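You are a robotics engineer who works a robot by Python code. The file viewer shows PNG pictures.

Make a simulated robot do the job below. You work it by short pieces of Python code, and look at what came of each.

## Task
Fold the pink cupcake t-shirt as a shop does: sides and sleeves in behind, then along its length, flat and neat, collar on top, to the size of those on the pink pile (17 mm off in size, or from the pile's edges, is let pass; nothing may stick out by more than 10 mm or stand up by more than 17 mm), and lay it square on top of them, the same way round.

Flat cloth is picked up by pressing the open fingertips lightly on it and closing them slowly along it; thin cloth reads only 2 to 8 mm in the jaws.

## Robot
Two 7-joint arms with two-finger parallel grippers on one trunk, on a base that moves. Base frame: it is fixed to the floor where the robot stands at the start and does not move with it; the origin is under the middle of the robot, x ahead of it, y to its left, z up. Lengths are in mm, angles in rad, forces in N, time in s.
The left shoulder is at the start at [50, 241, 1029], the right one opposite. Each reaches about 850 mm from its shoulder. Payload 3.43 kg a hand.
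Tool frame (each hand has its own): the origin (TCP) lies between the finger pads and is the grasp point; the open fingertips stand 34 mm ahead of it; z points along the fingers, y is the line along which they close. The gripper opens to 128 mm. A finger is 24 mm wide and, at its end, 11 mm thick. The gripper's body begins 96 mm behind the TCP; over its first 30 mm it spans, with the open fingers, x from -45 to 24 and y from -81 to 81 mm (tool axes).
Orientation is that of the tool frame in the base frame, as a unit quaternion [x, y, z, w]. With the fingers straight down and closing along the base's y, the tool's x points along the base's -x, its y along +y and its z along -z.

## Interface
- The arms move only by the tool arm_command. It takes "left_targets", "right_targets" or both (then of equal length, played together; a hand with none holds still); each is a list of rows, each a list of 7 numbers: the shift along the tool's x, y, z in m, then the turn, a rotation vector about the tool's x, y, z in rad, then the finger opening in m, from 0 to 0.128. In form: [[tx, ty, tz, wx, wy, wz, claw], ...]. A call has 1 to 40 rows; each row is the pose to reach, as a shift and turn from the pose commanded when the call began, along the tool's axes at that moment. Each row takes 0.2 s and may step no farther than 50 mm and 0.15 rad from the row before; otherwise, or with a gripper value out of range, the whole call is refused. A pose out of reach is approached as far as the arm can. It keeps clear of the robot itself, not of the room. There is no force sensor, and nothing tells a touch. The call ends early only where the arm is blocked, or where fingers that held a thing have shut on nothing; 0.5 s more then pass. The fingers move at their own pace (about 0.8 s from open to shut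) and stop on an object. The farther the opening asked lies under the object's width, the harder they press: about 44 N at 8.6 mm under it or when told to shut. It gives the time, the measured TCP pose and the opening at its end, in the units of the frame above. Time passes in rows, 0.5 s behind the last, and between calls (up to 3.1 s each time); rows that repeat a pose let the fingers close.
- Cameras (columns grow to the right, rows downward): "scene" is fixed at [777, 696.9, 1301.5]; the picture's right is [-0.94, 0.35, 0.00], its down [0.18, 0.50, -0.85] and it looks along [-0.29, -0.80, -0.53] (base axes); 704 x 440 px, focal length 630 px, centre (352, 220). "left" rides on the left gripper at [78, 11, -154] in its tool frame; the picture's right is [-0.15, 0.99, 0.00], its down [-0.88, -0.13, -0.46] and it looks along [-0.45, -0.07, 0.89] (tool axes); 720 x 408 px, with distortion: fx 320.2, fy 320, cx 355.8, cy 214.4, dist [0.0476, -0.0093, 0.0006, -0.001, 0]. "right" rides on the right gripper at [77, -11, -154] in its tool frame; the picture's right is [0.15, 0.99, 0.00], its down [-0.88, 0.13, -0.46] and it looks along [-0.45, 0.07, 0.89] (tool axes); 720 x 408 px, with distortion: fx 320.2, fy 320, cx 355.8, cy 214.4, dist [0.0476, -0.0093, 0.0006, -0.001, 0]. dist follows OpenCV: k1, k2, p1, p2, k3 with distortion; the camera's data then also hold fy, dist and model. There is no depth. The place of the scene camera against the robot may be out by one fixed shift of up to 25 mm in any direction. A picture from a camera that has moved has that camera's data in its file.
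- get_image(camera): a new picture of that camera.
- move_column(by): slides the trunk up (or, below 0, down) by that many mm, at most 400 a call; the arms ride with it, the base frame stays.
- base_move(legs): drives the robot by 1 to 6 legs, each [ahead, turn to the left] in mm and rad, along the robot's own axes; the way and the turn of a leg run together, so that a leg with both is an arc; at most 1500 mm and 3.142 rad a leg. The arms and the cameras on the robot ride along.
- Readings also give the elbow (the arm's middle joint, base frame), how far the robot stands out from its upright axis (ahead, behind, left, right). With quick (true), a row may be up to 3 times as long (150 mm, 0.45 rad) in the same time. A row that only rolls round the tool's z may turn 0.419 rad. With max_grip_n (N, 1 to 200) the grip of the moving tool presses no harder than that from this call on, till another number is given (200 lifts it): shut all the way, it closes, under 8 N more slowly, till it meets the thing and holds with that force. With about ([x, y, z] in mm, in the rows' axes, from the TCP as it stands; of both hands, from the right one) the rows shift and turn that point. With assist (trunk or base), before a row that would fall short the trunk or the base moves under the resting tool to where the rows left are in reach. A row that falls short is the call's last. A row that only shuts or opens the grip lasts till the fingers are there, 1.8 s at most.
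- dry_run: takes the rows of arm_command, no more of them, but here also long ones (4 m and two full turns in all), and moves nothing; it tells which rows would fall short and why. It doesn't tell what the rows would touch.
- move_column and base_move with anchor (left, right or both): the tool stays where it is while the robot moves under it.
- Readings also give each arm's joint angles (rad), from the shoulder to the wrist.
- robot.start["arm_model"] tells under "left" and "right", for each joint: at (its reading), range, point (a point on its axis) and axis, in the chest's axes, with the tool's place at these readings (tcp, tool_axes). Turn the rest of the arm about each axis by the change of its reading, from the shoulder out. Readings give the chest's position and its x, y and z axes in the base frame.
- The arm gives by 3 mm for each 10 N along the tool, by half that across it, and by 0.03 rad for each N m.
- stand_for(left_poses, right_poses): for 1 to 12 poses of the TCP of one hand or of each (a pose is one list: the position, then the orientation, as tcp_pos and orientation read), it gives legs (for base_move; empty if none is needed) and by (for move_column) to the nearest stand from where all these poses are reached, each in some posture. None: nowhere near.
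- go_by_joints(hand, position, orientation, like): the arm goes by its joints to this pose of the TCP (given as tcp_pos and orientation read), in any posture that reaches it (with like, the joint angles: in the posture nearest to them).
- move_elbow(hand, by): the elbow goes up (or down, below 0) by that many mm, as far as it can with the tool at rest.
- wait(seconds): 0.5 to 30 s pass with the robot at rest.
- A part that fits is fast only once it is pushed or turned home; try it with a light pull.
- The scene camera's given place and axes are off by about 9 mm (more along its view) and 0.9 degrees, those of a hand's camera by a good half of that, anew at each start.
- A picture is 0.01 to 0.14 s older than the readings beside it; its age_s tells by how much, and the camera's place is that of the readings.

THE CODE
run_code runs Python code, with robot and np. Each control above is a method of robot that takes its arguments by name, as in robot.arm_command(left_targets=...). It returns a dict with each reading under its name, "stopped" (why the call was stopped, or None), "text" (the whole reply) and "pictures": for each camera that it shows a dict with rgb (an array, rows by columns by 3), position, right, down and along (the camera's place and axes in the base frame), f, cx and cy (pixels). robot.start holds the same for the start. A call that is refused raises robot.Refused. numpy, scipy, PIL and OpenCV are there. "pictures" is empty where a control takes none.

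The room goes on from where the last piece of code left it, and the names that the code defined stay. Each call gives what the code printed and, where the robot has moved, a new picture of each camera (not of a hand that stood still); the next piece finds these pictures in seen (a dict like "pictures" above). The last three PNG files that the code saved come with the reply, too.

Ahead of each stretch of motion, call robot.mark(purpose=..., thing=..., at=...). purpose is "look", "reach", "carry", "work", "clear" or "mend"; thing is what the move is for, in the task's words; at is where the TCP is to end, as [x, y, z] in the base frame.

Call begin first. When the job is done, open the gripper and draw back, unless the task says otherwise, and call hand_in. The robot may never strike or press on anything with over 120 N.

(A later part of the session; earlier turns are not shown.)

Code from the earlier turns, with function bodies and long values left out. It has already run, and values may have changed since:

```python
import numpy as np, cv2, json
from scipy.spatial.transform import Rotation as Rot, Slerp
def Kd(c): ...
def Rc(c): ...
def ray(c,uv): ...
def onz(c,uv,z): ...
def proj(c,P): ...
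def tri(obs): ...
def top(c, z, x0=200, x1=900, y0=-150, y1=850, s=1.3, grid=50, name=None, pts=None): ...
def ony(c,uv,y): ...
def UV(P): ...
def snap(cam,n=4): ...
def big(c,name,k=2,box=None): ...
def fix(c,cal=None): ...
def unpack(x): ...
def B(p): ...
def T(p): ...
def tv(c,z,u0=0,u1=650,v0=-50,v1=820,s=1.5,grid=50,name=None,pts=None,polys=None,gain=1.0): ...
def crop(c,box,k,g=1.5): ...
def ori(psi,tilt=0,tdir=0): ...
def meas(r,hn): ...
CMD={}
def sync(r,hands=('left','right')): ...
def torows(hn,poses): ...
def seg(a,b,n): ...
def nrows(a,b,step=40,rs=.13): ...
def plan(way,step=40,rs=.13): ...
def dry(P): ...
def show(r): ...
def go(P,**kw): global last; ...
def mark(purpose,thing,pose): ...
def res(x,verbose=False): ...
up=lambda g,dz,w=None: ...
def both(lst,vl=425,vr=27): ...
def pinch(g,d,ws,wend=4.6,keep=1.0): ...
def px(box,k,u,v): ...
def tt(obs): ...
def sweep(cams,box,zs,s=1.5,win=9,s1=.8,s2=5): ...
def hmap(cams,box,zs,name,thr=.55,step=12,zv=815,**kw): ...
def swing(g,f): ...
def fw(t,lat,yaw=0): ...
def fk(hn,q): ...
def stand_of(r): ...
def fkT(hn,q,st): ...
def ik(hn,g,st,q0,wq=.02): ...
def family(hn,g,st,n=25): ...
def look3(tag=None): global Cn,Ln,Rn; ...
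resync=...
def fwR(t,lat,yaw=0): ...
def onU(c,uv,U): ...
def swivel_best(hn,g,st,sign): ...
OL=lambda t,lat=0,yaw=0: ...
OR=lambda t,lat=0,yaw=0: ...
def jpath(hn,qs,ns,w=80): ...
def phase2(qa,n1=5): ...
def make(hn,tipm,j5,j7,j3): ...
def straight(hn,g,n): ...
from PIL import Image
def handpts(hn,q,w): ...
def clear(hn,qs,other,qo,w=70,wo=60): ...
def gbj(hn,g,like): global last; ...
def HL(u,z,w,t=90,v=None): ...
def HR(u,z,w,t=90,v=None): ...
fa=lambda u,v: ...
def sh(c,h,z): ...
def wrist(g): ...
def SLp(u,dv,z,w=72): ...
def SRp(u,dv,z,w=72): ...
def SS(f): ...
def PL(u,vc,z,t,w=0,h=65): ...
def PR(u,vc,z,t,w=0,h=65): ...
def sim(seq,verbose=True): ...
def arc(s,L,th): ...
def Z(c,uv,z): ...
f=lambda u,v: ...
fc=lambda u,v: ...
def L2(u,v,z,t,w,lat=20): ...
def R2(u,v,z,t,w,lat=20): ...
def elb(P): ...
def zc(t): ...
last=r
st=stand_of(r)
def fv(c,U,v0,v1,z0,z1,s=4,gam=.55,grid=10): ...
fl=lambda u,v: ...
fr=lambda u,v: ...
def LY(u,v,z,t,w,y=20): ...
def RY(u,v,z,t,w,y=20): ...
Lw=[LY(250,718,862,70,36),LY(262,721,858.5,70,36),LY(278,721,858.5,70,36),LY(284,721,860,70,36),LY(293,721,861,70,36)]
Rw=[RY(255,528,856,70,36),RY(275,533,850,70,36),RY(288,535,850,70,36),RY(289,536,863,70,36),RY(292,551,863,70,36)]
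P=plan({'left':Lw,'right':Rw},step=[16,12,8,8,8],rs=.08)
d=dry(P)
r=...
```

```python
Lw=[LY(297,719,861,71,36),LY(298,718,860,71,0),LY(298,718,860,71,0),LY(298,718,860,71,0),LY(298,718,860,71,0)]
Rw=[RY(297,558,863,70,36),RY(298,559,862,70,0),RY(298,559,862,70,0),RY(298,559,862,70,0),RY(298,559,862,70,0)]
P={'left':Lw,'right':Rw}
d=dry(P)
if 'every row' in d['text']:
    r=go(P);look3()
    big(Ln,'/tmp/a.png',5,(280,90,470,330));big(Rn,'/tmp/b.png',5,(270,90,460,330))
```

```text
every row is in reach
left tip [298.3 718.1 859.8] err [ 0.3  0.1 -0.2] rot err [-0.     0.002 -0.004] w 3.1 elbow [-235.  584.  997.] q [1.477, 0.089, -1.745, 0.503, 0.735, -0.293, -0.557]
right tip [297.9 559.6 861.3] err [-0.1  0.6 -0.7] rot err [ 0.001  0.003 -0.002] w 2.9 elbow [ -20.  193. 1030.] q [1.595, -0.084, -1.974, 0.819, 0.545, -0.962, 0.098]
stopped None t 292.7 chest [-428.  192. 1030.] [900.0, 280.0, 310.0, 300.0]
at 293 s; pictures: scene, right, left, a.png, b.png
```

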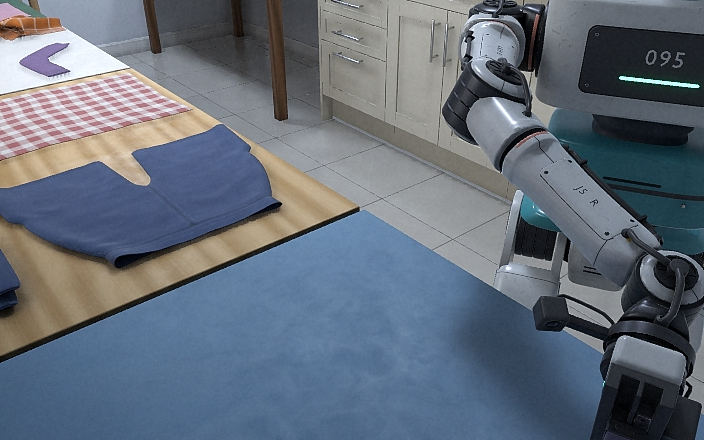

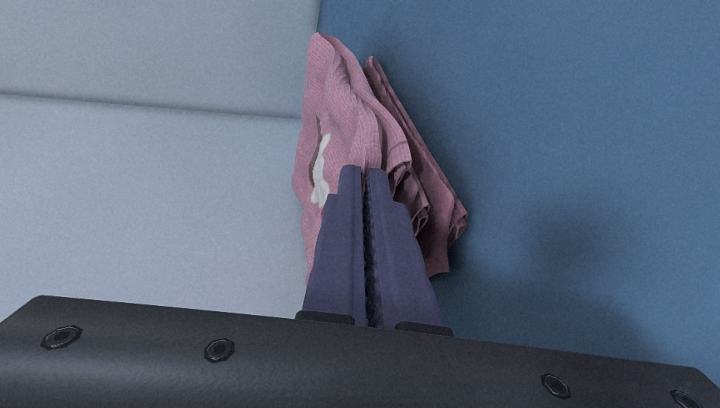

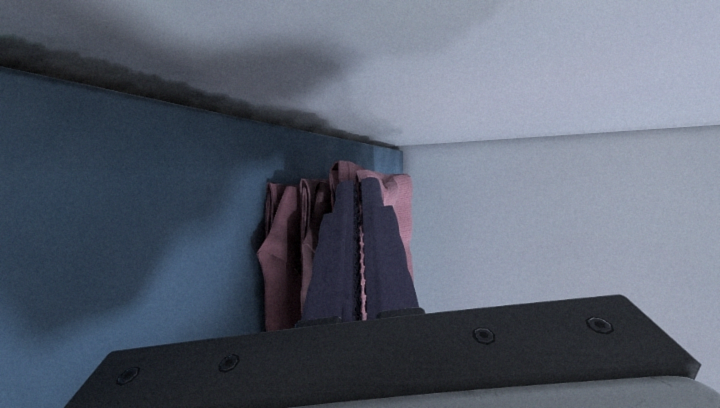

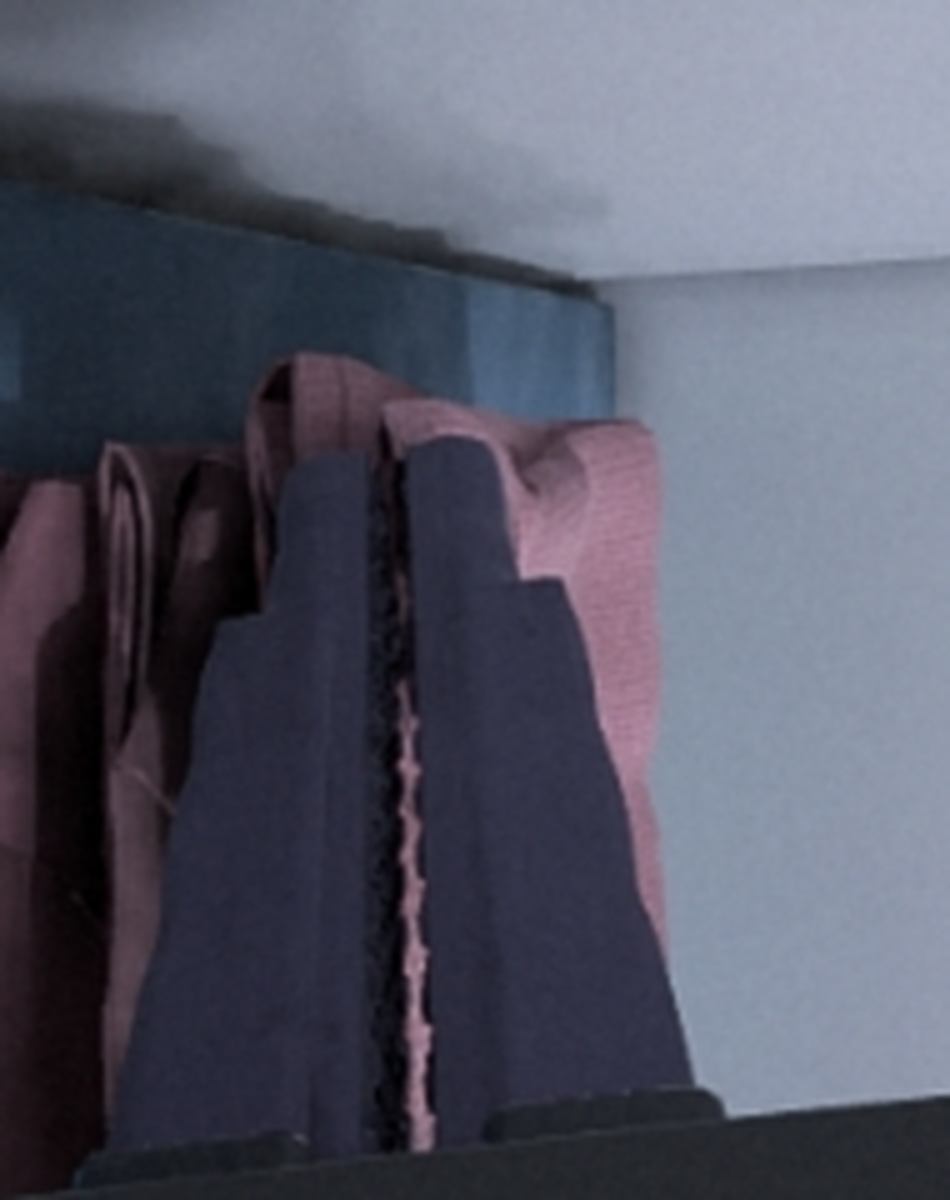

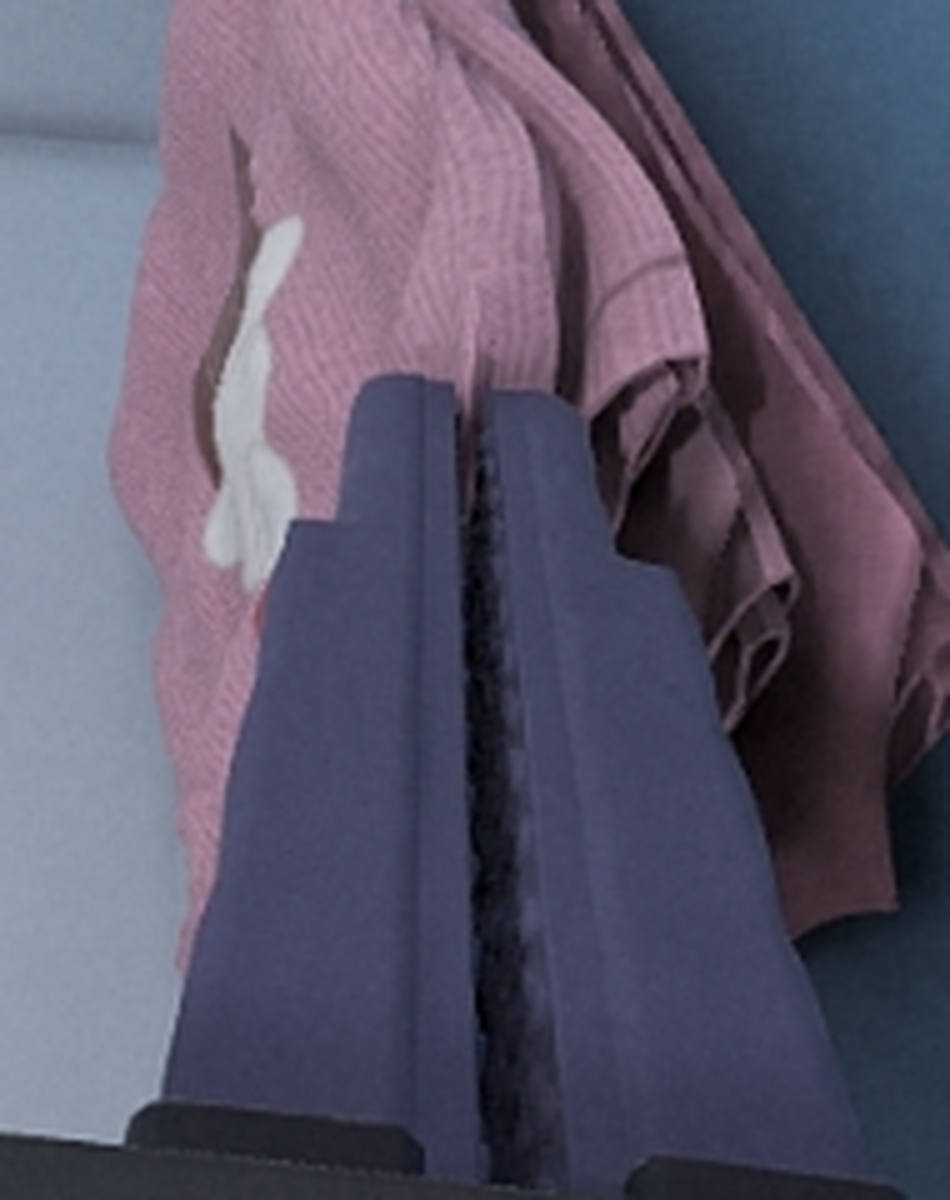

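```python
def pair(u,vc,z,t,y=20,h=79.5,w=0): return LY(u,vc+h,z,t,w,y),RY(u,vc-h,z,t,w,y)
way=[(296,638.5,890,72),(285,638.5,960,70),(262,638.5,1030,66),(228,635,1085,63)]
P=plan({'left':[pair(*a)[0] for a in way],'right':[pair(*a)[1] for a in way]},step=22,rs=.08)
elb(P)
d=dry(P)
if 'every row' in d['text']:
    mark('mend','pink cupcake t-shirt',P['left'][-1])
    r=go(P);look3()
```

```text
[(592, 597), (598, 594), (604, 591), (609, 588), (612, 586), (614, 585), (618, 582), (620, 581), (621, 580), (621, 580), (626, 576), (629, 573), (631, 571)]
every row is in reach
left tip [ 229.2  714.5 1084.8] err [ 1.2 -0.  -0.2] rot err [-0.002  0.005 -0.004] w 3.1 elbow [-288.  629. 1131.] q [1.913, 0.304, -1.63, 0.845, 1.299, -0.822, -1.03]
right tip [ 228.   556.  1084.7] err [ 0.   0.5 -0.3] rot err [-0.002  0.001  0.001] w 2.9 elbow [ -44.  181. 1157.] q [2.005, -0.082, -1.71, 0.888, 1.005, -1.25, -0.344]
stopped None t 295.8 chest [-427.  192. 1031.] [840.0, 280.0, 380.0, 300.0]
at 297 s; pictures: scene, right, left
```

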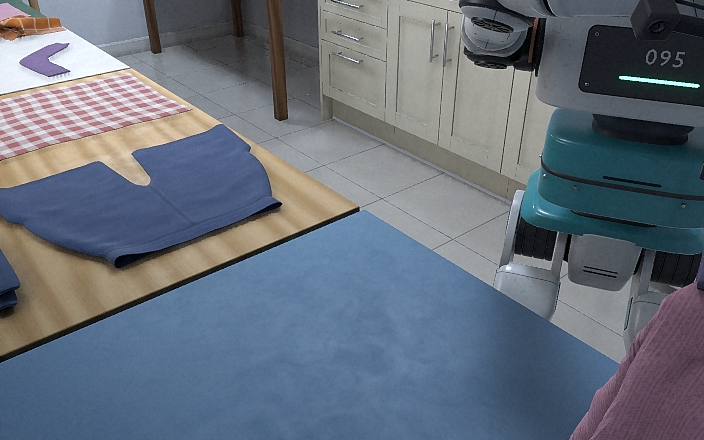

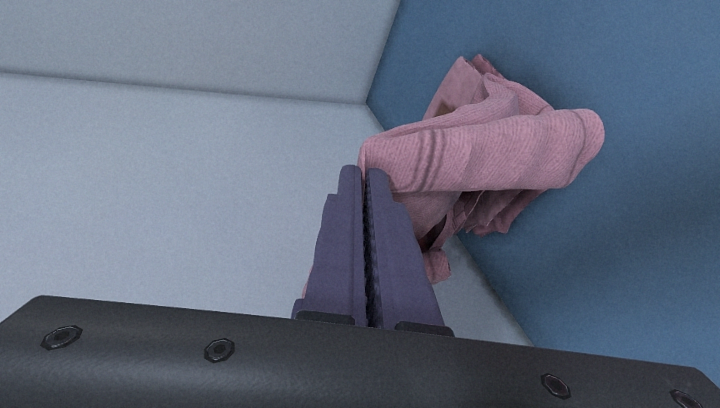

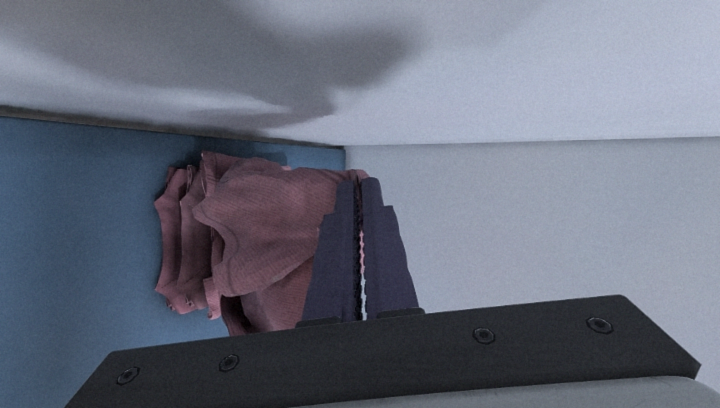

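```python
way=[(200,625,1135,63),(150,600,1175,62),(90,565,1185,60)]
P=plan({'left':[pair(*a)[0] for a in way],'right':[pair(*a)[1] for a in way]},step=24,rs=.08)
elb(P)
d=dry(P)
if 'every row' in d['text']:
    r=go(P);look3()
```

```text
[(634, 567), (636, 564), (637, 561), (643, 551), (647, 542), (650, 533), (656, 518), (661, 504), (665, 490)]
every row is in reach
left tip [  90.2  645.  1184.6] err [ 0.2  0.5 -0.4] rot err [-0.001 -0.    -0.002] w 3.1 elbow [-386.  664. 1195.] q [2.227, 0.571, -1.599, 1.41, 1.374, -1.183, -0.796]
right tip [  90.8  485.7 1185.2] err [0.8 0.2 0.2] rot err [-0.    -0.001  0.003] w 2.9 elbow [ -67.  122. 1237.] q [2.297, 0.045, -1.545, 1.285, 1.22, -1.62, -0.248]
stopped None t 299.7 chest [-428.  192. 1030.] [680.0, 280.0, 460.0, 300.0]
at 302 s; pictures: scene, right, left
```

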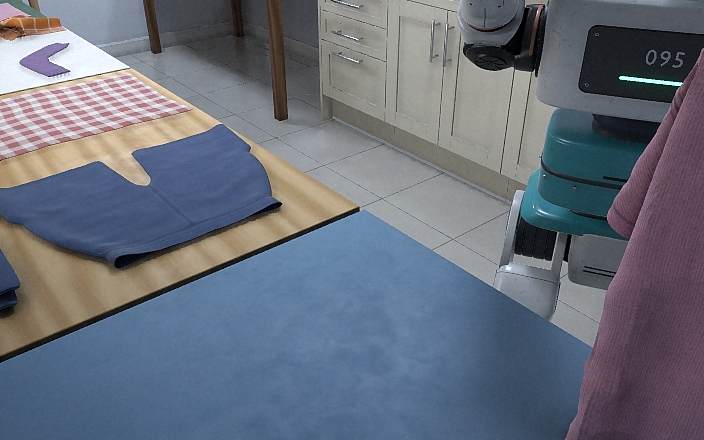

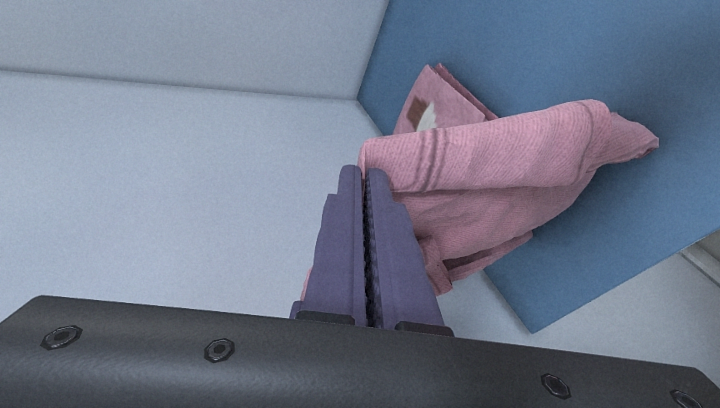

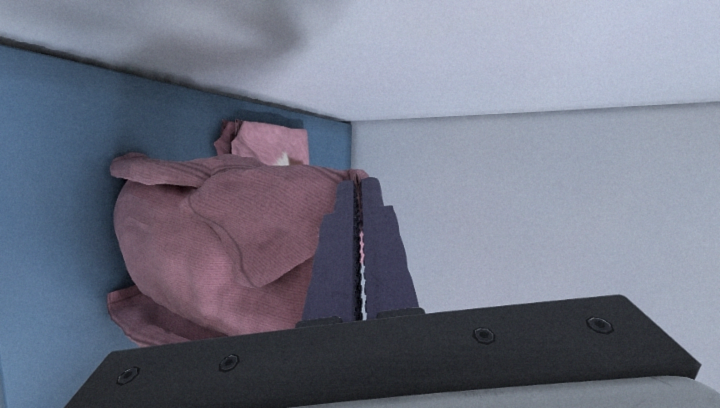

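```python
st=stand_of(last);print(st,arc(st,-245,-20))
mark('mend','pink cupcake t-shirt',LY(-40,330,1185,60,0,0))
r=robot.base_move(legs=[[-245,float(np.radians(-20))]]);last=r
resync();show(r);st=stand_of(r);print(st,r['stopped'])
look3()
tv(Ln,832,200,520,480,780,s=3,grid=20,name='/tmp/a.png')
```

```text
(array([-427.51715987,  192.34052619, 1030.2       ]), np.float64(28.97827805405065)) (array([-658.02498368,  113.06805572, 1030.2       ]), np.float64(8.978278054050651))
left tip [ -11.6  358.9 1184.5] err [0. 0. 0.] rot err [0. 0. 0.] w 3.1 elbow [-451.  543. 1195.] q [2.224, 0.572, -1.597, 1.41, 1.372, -1.183, -0.796]
right tip [ -66.7  209.  1185.2] err [0. 0. 0.] rot err [0. 0. 0.] w 2.9 elbow [-341.  -76. 1237.] q [2.297, 0.045, -1.545, 1.285, 1.22, -1.62, -0.25]
stopped None t 303.6 chest [-655.  115. 1030.] [680.0, 280.0, 460.0, 300.0]
(array([-655.13670918,  114.56012522, 1030.2       ]), np.float64(8.592371706947123)) None
at 307 s; pictures: scene, right, left, a.png
```

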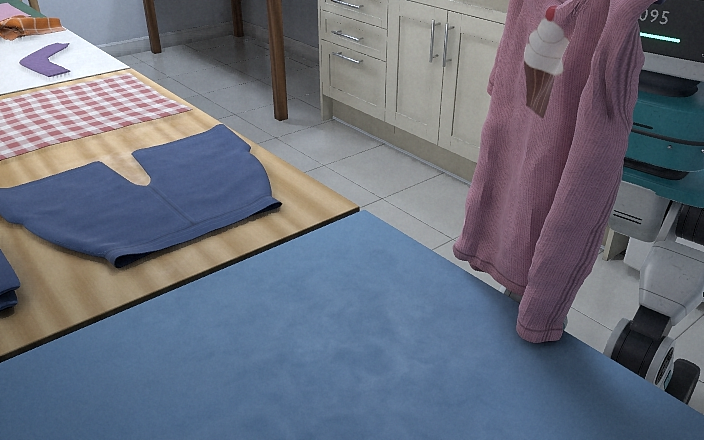

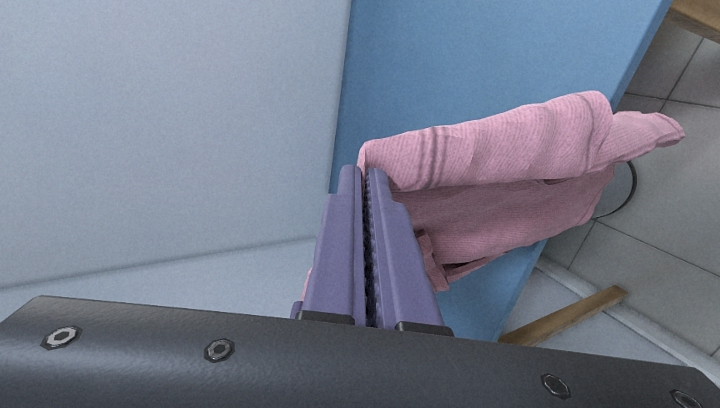

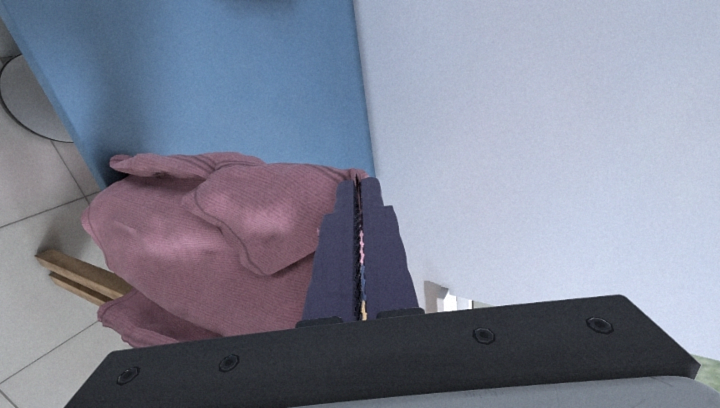

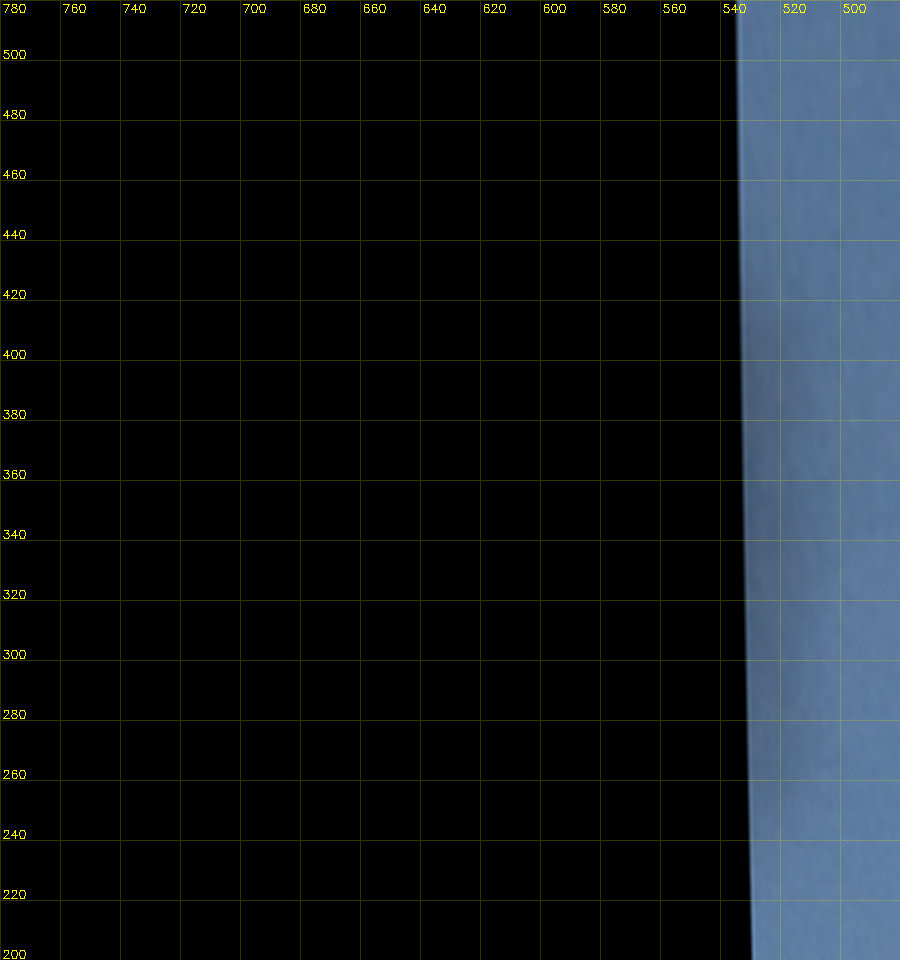

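```python
def pr(u,vc,z,t,hd=0,h=88,lat=10,w=0):
    a=np.radians(hd);l=np.array([-np.sin(a),np.cos(a),0]);c=np.array([u,vc,z],float)
    return (c+h*l,OL(t,lat,hd),w),(c-h*l,OR(t,lat,hd),w)
way=[(-110,282,1175,58,-2,84),(-134,279,1080,46,8.6,88),(-134,279,925,28,8.6,88)]
P=plan({'left':[pr(*a)[0] for a in way],'right':[pr(*a)[1] for a in way]},step=28,rs=.09)
elb(P)
d=dry(P)
if 'every row' in d['text']:
    r=go(P);look3();big(Cn,'/tmp/c.png',3,(400,0,704,380))
```

```text
[(549, 472), (555, 455), (559, 438), (562, 421), (559, 414), (556, 407), (553, 402), (549, 397), (550, 395), (551, 395), (551, 395), (551, 397), (551, 400), (550, 404)]
every row is in reach
left tip [-147.8  366.   924.3] err [-0.6  0.  -0.7] rot err [ 0.003 -0.002 -0.   ] w 3.1 elbow [-432.  550. 1161.] q [2.093, 0.588, -1.798, 1.831, 1.485, -1.529, -0.321]
right tip [-121.4  192.3  924.4] err [-0.6  0.3 -0.6] rot err [ 0.005 -0.004 -0.   ] w 2.9 elbow [-276. -169. 1118.] q [1.866, 0.377, -1.52, 1.71, 1.429, -1.401, -0.246]
stopped None t 310.0 chest [-656.  114. 1031.] [550.0, 280.0, 460.0, 390.0]
at 311 s; pictures: scene, right, left, c.png
```

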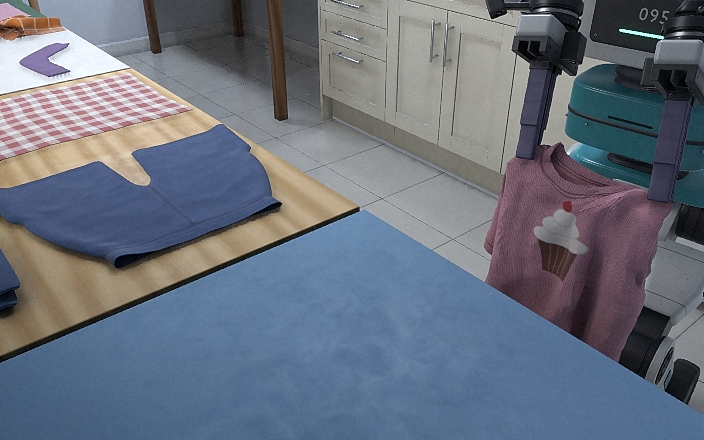

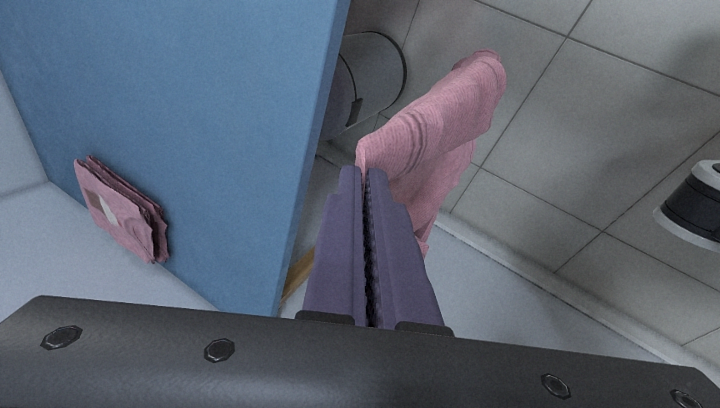

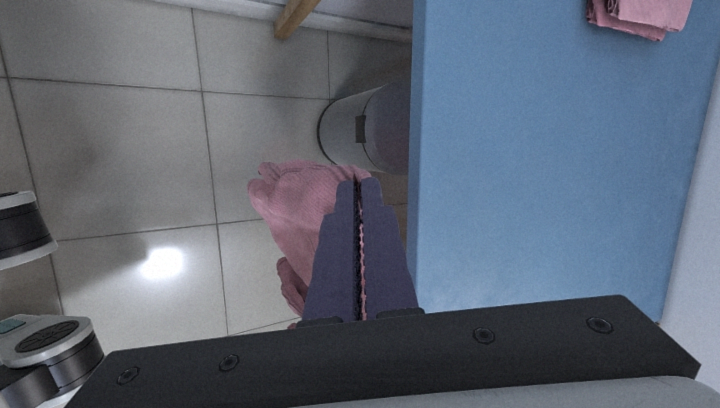

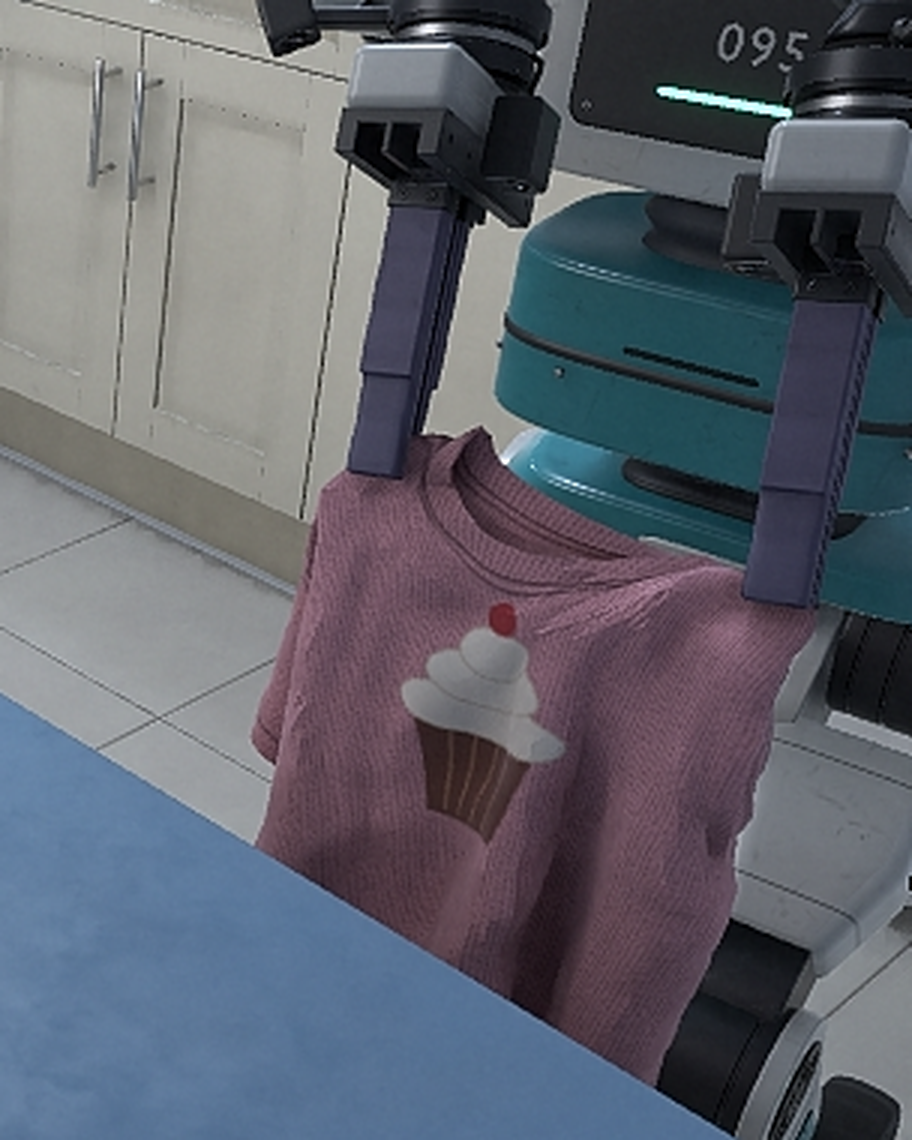

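```python
st=stand_of(last);print(arc(st,424,-st[1]))
mark('mend','pink cupcake t-shirt',pr(400,232,815,3)[0])
r=robot.base_move(legs=[[424,float(np.radians(-st[1]))]]);last=r
resync();show(r);st=stand_of(r);print(st,r['stopped'])
look3()
```

```text
(array([-233.38518833,  146.16357373, 1030.7       ]), np.float64(0.0))
left tip [301.5 324.8 924.9] err [0. 0. 0.] rot err [0. 0. 0.] w 3.1 elbow [  45.  546. 1161.] q [2.094, 0.588, -1.798, 1.831, 1.485, -1.531, -0.321]
right tip [302.9 149.1 924.8] err [0. 0. 0.] rot err [0. 0. 0.] w 2.9 elbow [  98. -185. 1118.] q [1.869, 0.372, -1.52, 1.7, 1.436, -1.407, -0.253]
stopped None t 314.3 chest [-237.  148. 1031.] [550.0, 280.0, 460.0, 390.0]
(array([-237.09080653,  147.71526481, 1030.6       ]), np.float64(0.42436875016276787)) None
at 315 s; pictures: scene, right, left
```

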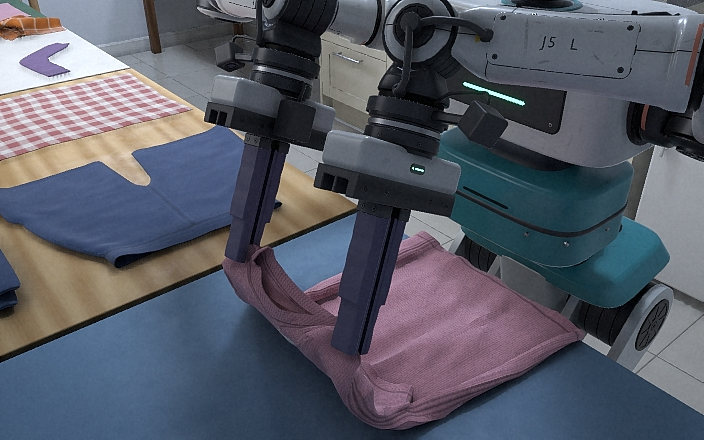

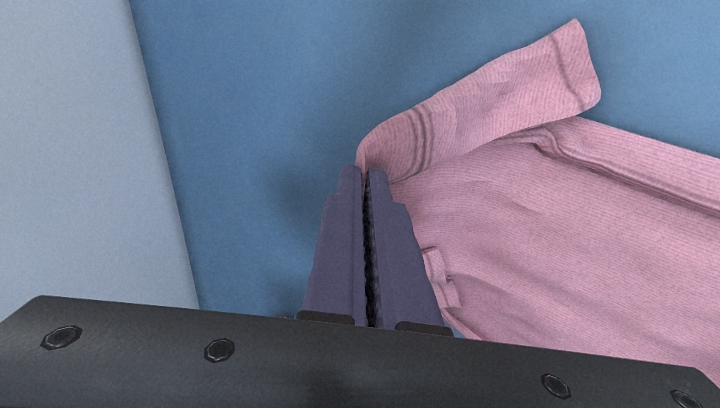

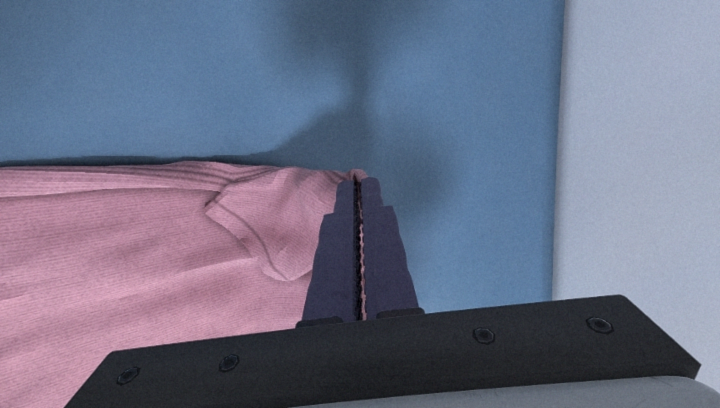

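```python
way=[(345,236,885,20),(385,236,845,13),(408,236,818,11),(414,236,813,12)]
P=plan({'left':[pr(*a)[0] for a in way],'right':[pr(*a)[1] for a in way]},step=18,rs=.08)
d=dry(P)
if 'every row' in d['text']:
    r=go(P)
    way=[(415,236,815,12,30),(424,236,817,14,30),(436,236,820,17,30),(436,236,845,17,30)]
    P={'left':[pr(*a[:4],w=a[4])[0] for a in way],'right':[pr(*a[:4],w=a[4])[1] for a in way]}
    P['left'].insert(0,P['left'][0]);P['right'].insert(0,P['right'][0])
    keep=dict(CMD)
    for k in P:CMD[k]=P[k][-1]
    P2=plan({'left':[((400,345,905),OL(14,0),70),((270,375,985),OL(5,-6),110)],'right':[((400,125,905),OR(14,0),70),((270,85,985),OR(5,6),110)]},step=32,rs=.1)
    CMD.update(keep);P={k:P[k]+P2[k] for k in P}
    elb(P);d=dry(P)
    if 'every row' in d['text']:
        mark('mend','pink cupcake t-shirt',P['left'][-1])
        r=go(P);look3()
        tv(Ln,806,-30,480,0,480,s=2,grid=50,name='/tmp/a.png');tv(Rn,806,-30,480,0,480,s=2,grid=50,name='/tmp/b.png');tv(Cn,806,-30,480,0,480,s=2,grid=50,name='/tmp/c.png')
```

```text
every row is in reach
left tip [413.2 323.9 812.7] err [-0.8 -0.1 -0.3] rot err [-0.003  0.001  0.001] w 2.9 elbow [ 111.  449. 1087.] q [1.777, 0.246, -1.847, 0.958, 1.599, -1.452, -0.859]
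right tip [413.3 148.9 813.3] err [-0.7  0.9  0.3] rot err [ 0.004 -0.005  0.003] w 2.9 elbow [ 125.  -89. 1049.] q [1.628, 0.056, -1.52, 0.798, 1.562, -1.374, -0.841]
stopped None t 318.3 chest [-237.  148. 1030.] [690.0, 280.0, 370.0, 300.0]
[(446, 562), (446, 562), (446, 561), (447, 560), (445, 563), (468, 554), (488, 547), (505, 543), (524, 530), (540, 518), (554, 507), (568, 498), (579, 489)]
every row is in reach
left tip [268.7 376.  984.4] err [-1.3  1.  -0.6] rot err [-0.    -0.004  0.002] w 110.2 elbow [  24.  581. 1150.] q [2.082, 0.726, -1.634, 1.435, 1.937, -1.758, -0.824]
right tip [269.2  85.1 985.2] err [-0.8  0.1  0.2] rot err [ 0.001 -0.003 -0.003] w 110.2 elbow [  92. -178. 1143.] q [1.944, 0.347, -1.412, 1.323, 1.831, -1.789, -0.518]
stopped None t 321.3 chest [-236.  148. 1031.] [580.0, 280.0, 500.0, 400.0]
at 321 s; pictures: scene, right, left, a.png, b.png, c.png
```

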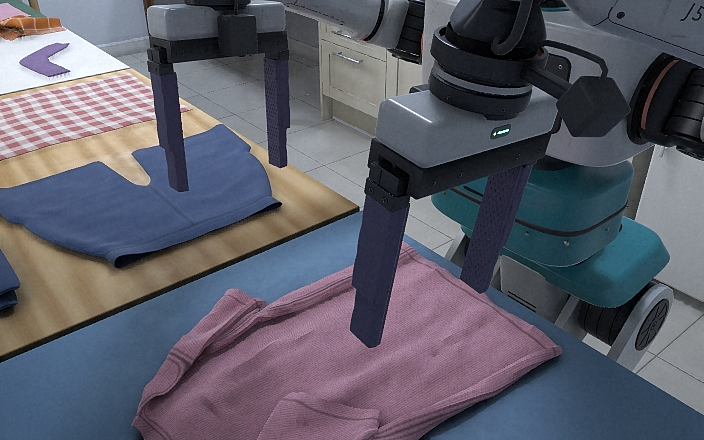

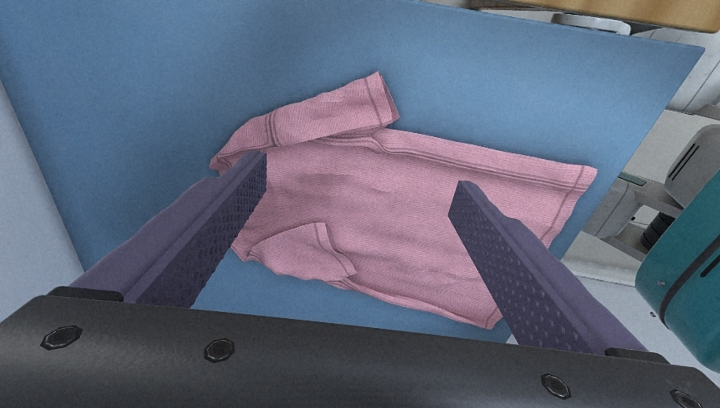

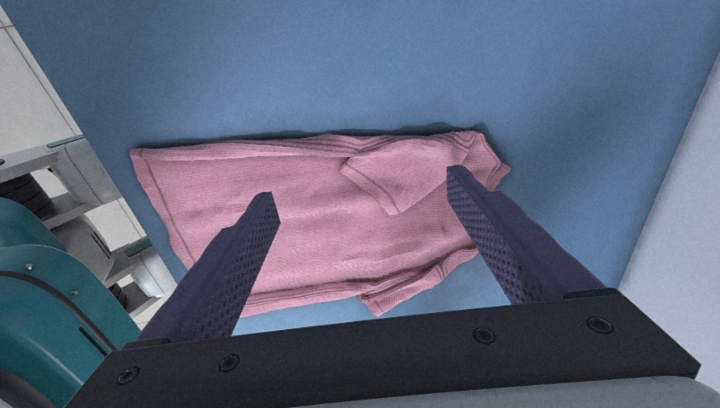

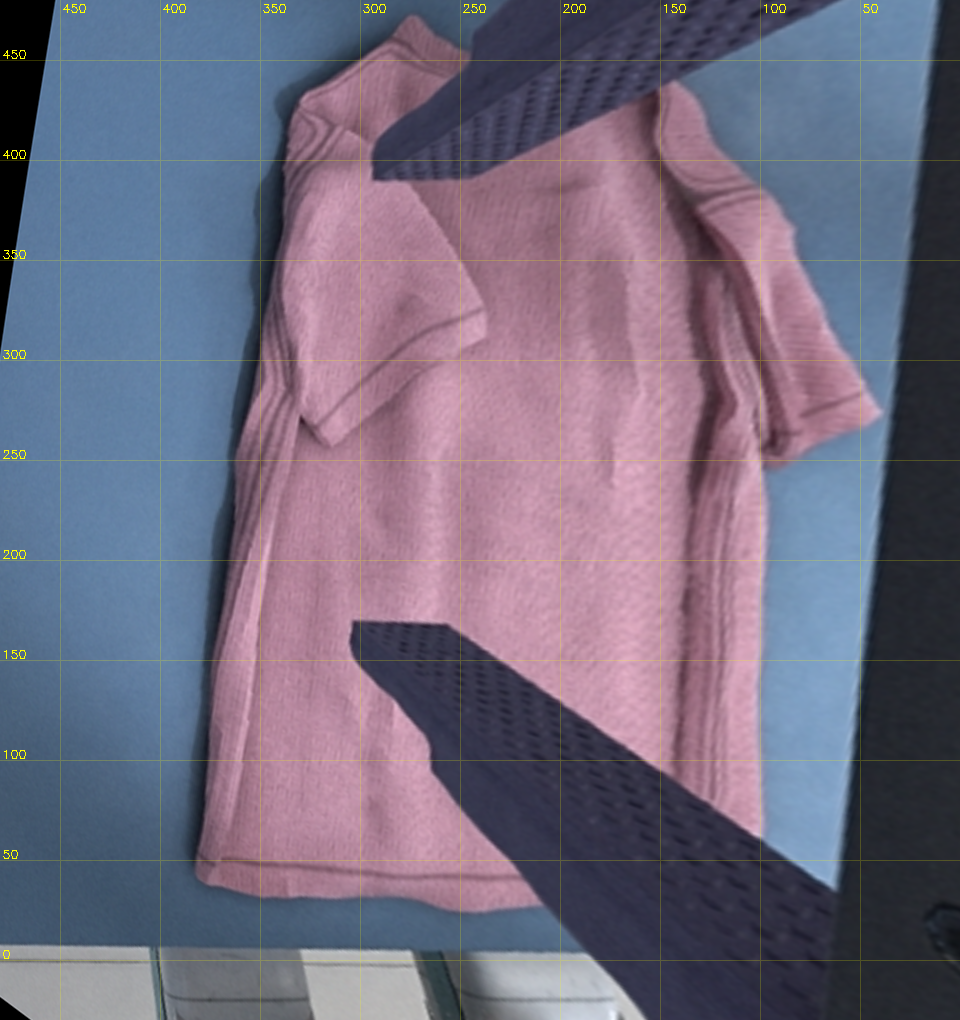

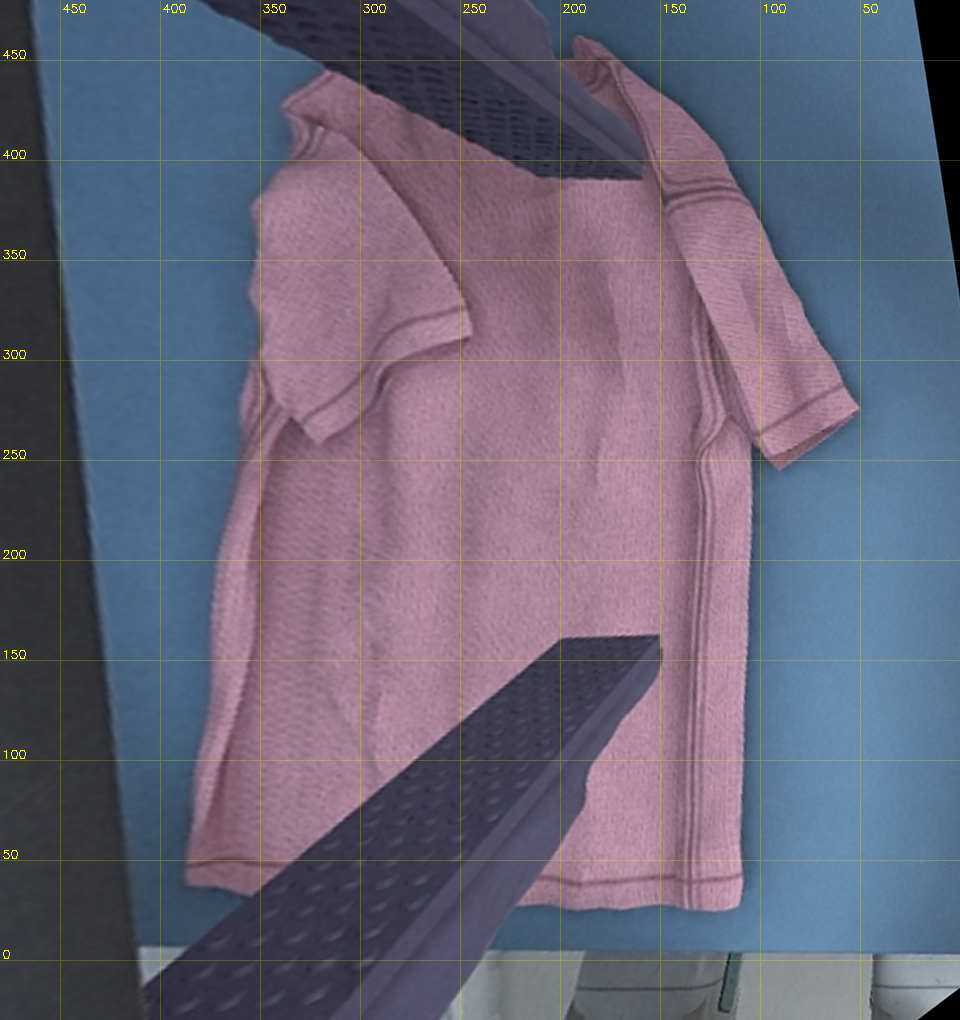

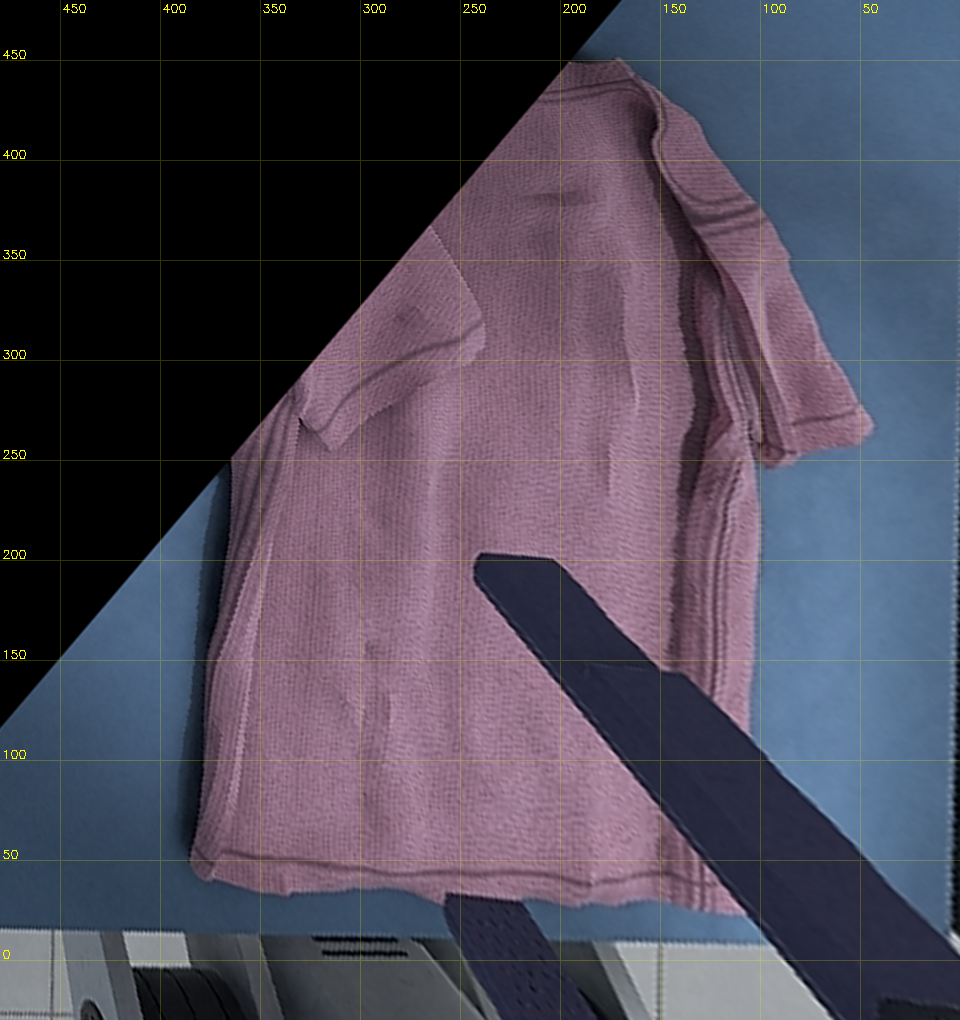

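```python
tv(Ln,808,230,490,200,420,s=4,grid=20,name='/tmp/a.png');tv(Rn,808,220,490,20,240,s=4,grid=20,name='/tmp/b.png')
a=tv(Ln,806,10,150,300,410,s=5,grid=20);b=tv(Rn,806,10,150,80,190,s=5,grid=20)
Image.fromarray(np.hstack([a,b])).save('/tmp/c.png')
```

```text
at 321 s; pictures: a.png, b.png, c.png
```

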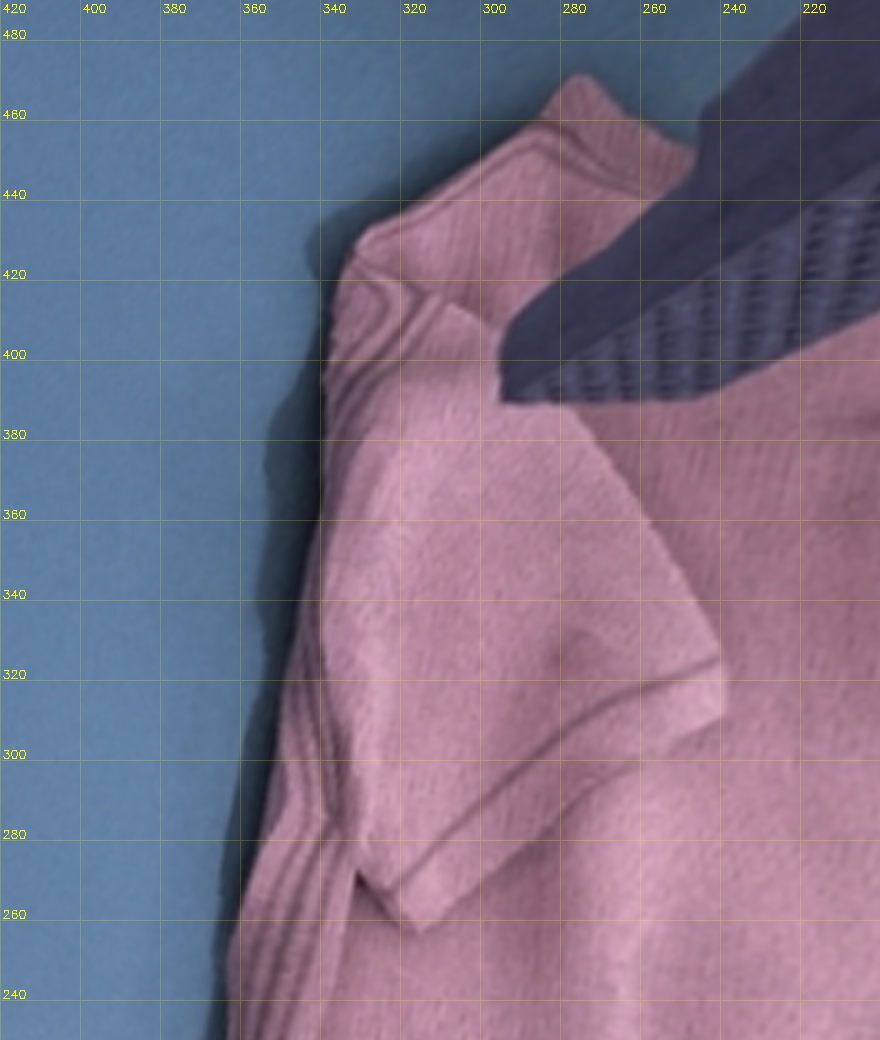

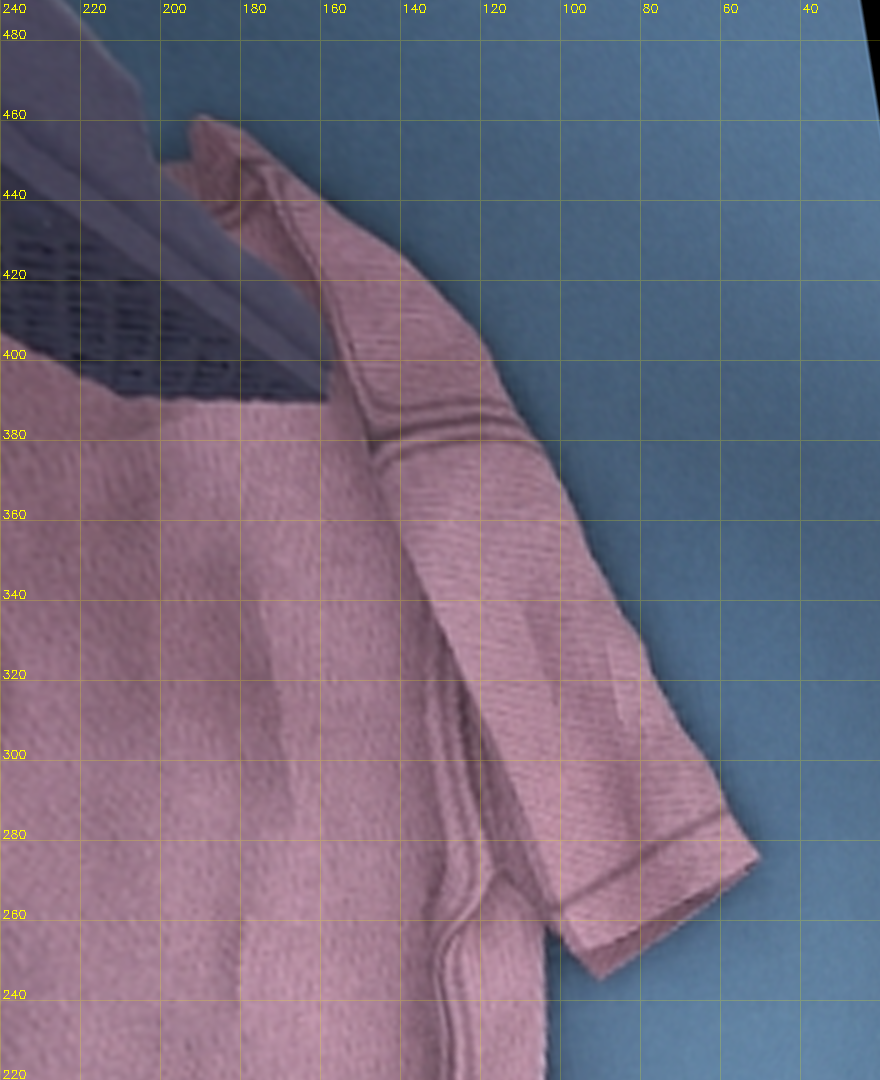

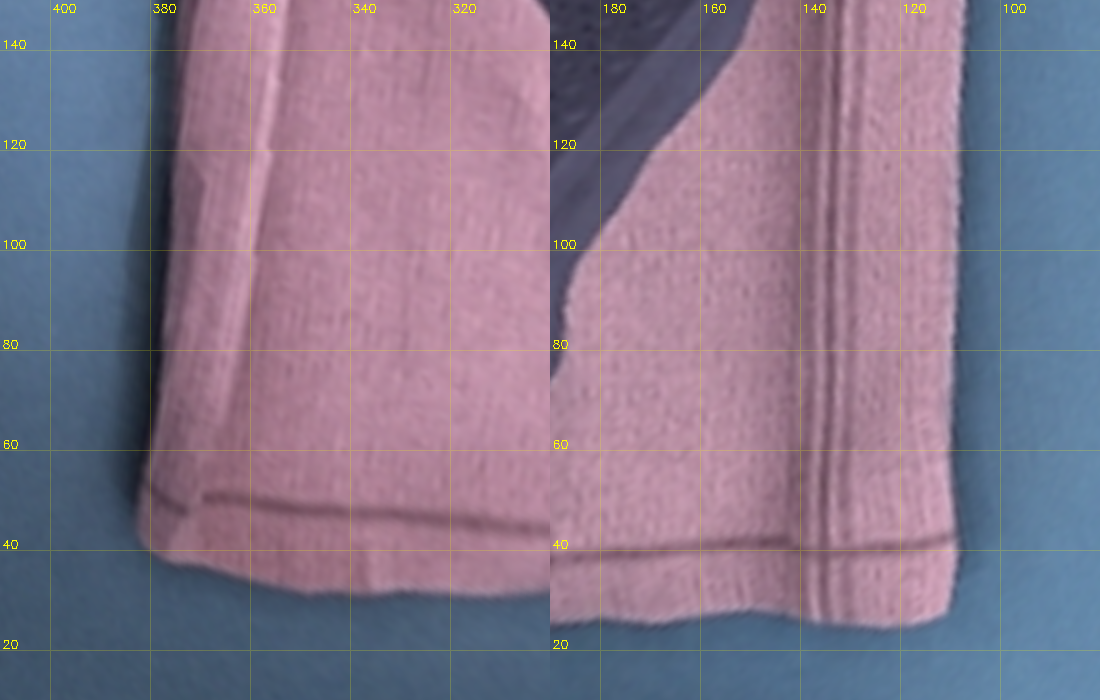

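```python
st=stand_of(last);S4=(st[0],st[1]+10)
gL=(np.array([50,377,801.8]),ori(180,3,180),30);gR=(np.array([296,288,805.2]),ori(-55,2.5,215),32)
print(gR[1].apply([0,18,0]),gR[1].apply([0,-18,0]))
for hn,g in (('left',gL),('right',gR),('left',(np.array([50,286,812]),ori(180,12,100),0)),('right',(np.array([317,226,812]),ori(-40),0))):
    q=np.array(last[hn+'_joint angles']);p,R,_=fkT(hn,q,S4)
    for g_ in seg((p,Rot.from_matrix(R),0),g,10): q,e1,e2=ik(hn,g_,S4,q)
    pts=fkT(hn,q,S4)[2];print(hn,np.round(q,2),round(e1,1),round(e2,3),np.round(pts[3]),round(np.linalg.norm(pts[5]-pts[1])))
```

```text
[-14.73070307 -10.31454934   0.78514897] [14.73070307 10.31454934 -0.78514897]
left [ 2.02  0.82 -1.91  2.25  1.86 -1.4   1.16] 0.0 0.0 [ -68.  642. 1123.] 298
right [ 1.66 -0.17 -1.59  0.7   1.68 -1.66 -1.13] 0.0 0.0 [ 139.   45. 1059.] 587
left [ 2.09  0.29 -1.88  2.11  1.97 -1.41  1.48] 0.0 0.0 [  18.  511. 1176.] 336
right [ 1.67  0.08 -1.57  0.99  1.65 -1.63 -1.35] 0.0 0.0 [ 161.  -31. 1062.] 556
at 321 s; pictures: none, as the robot has not moved
```

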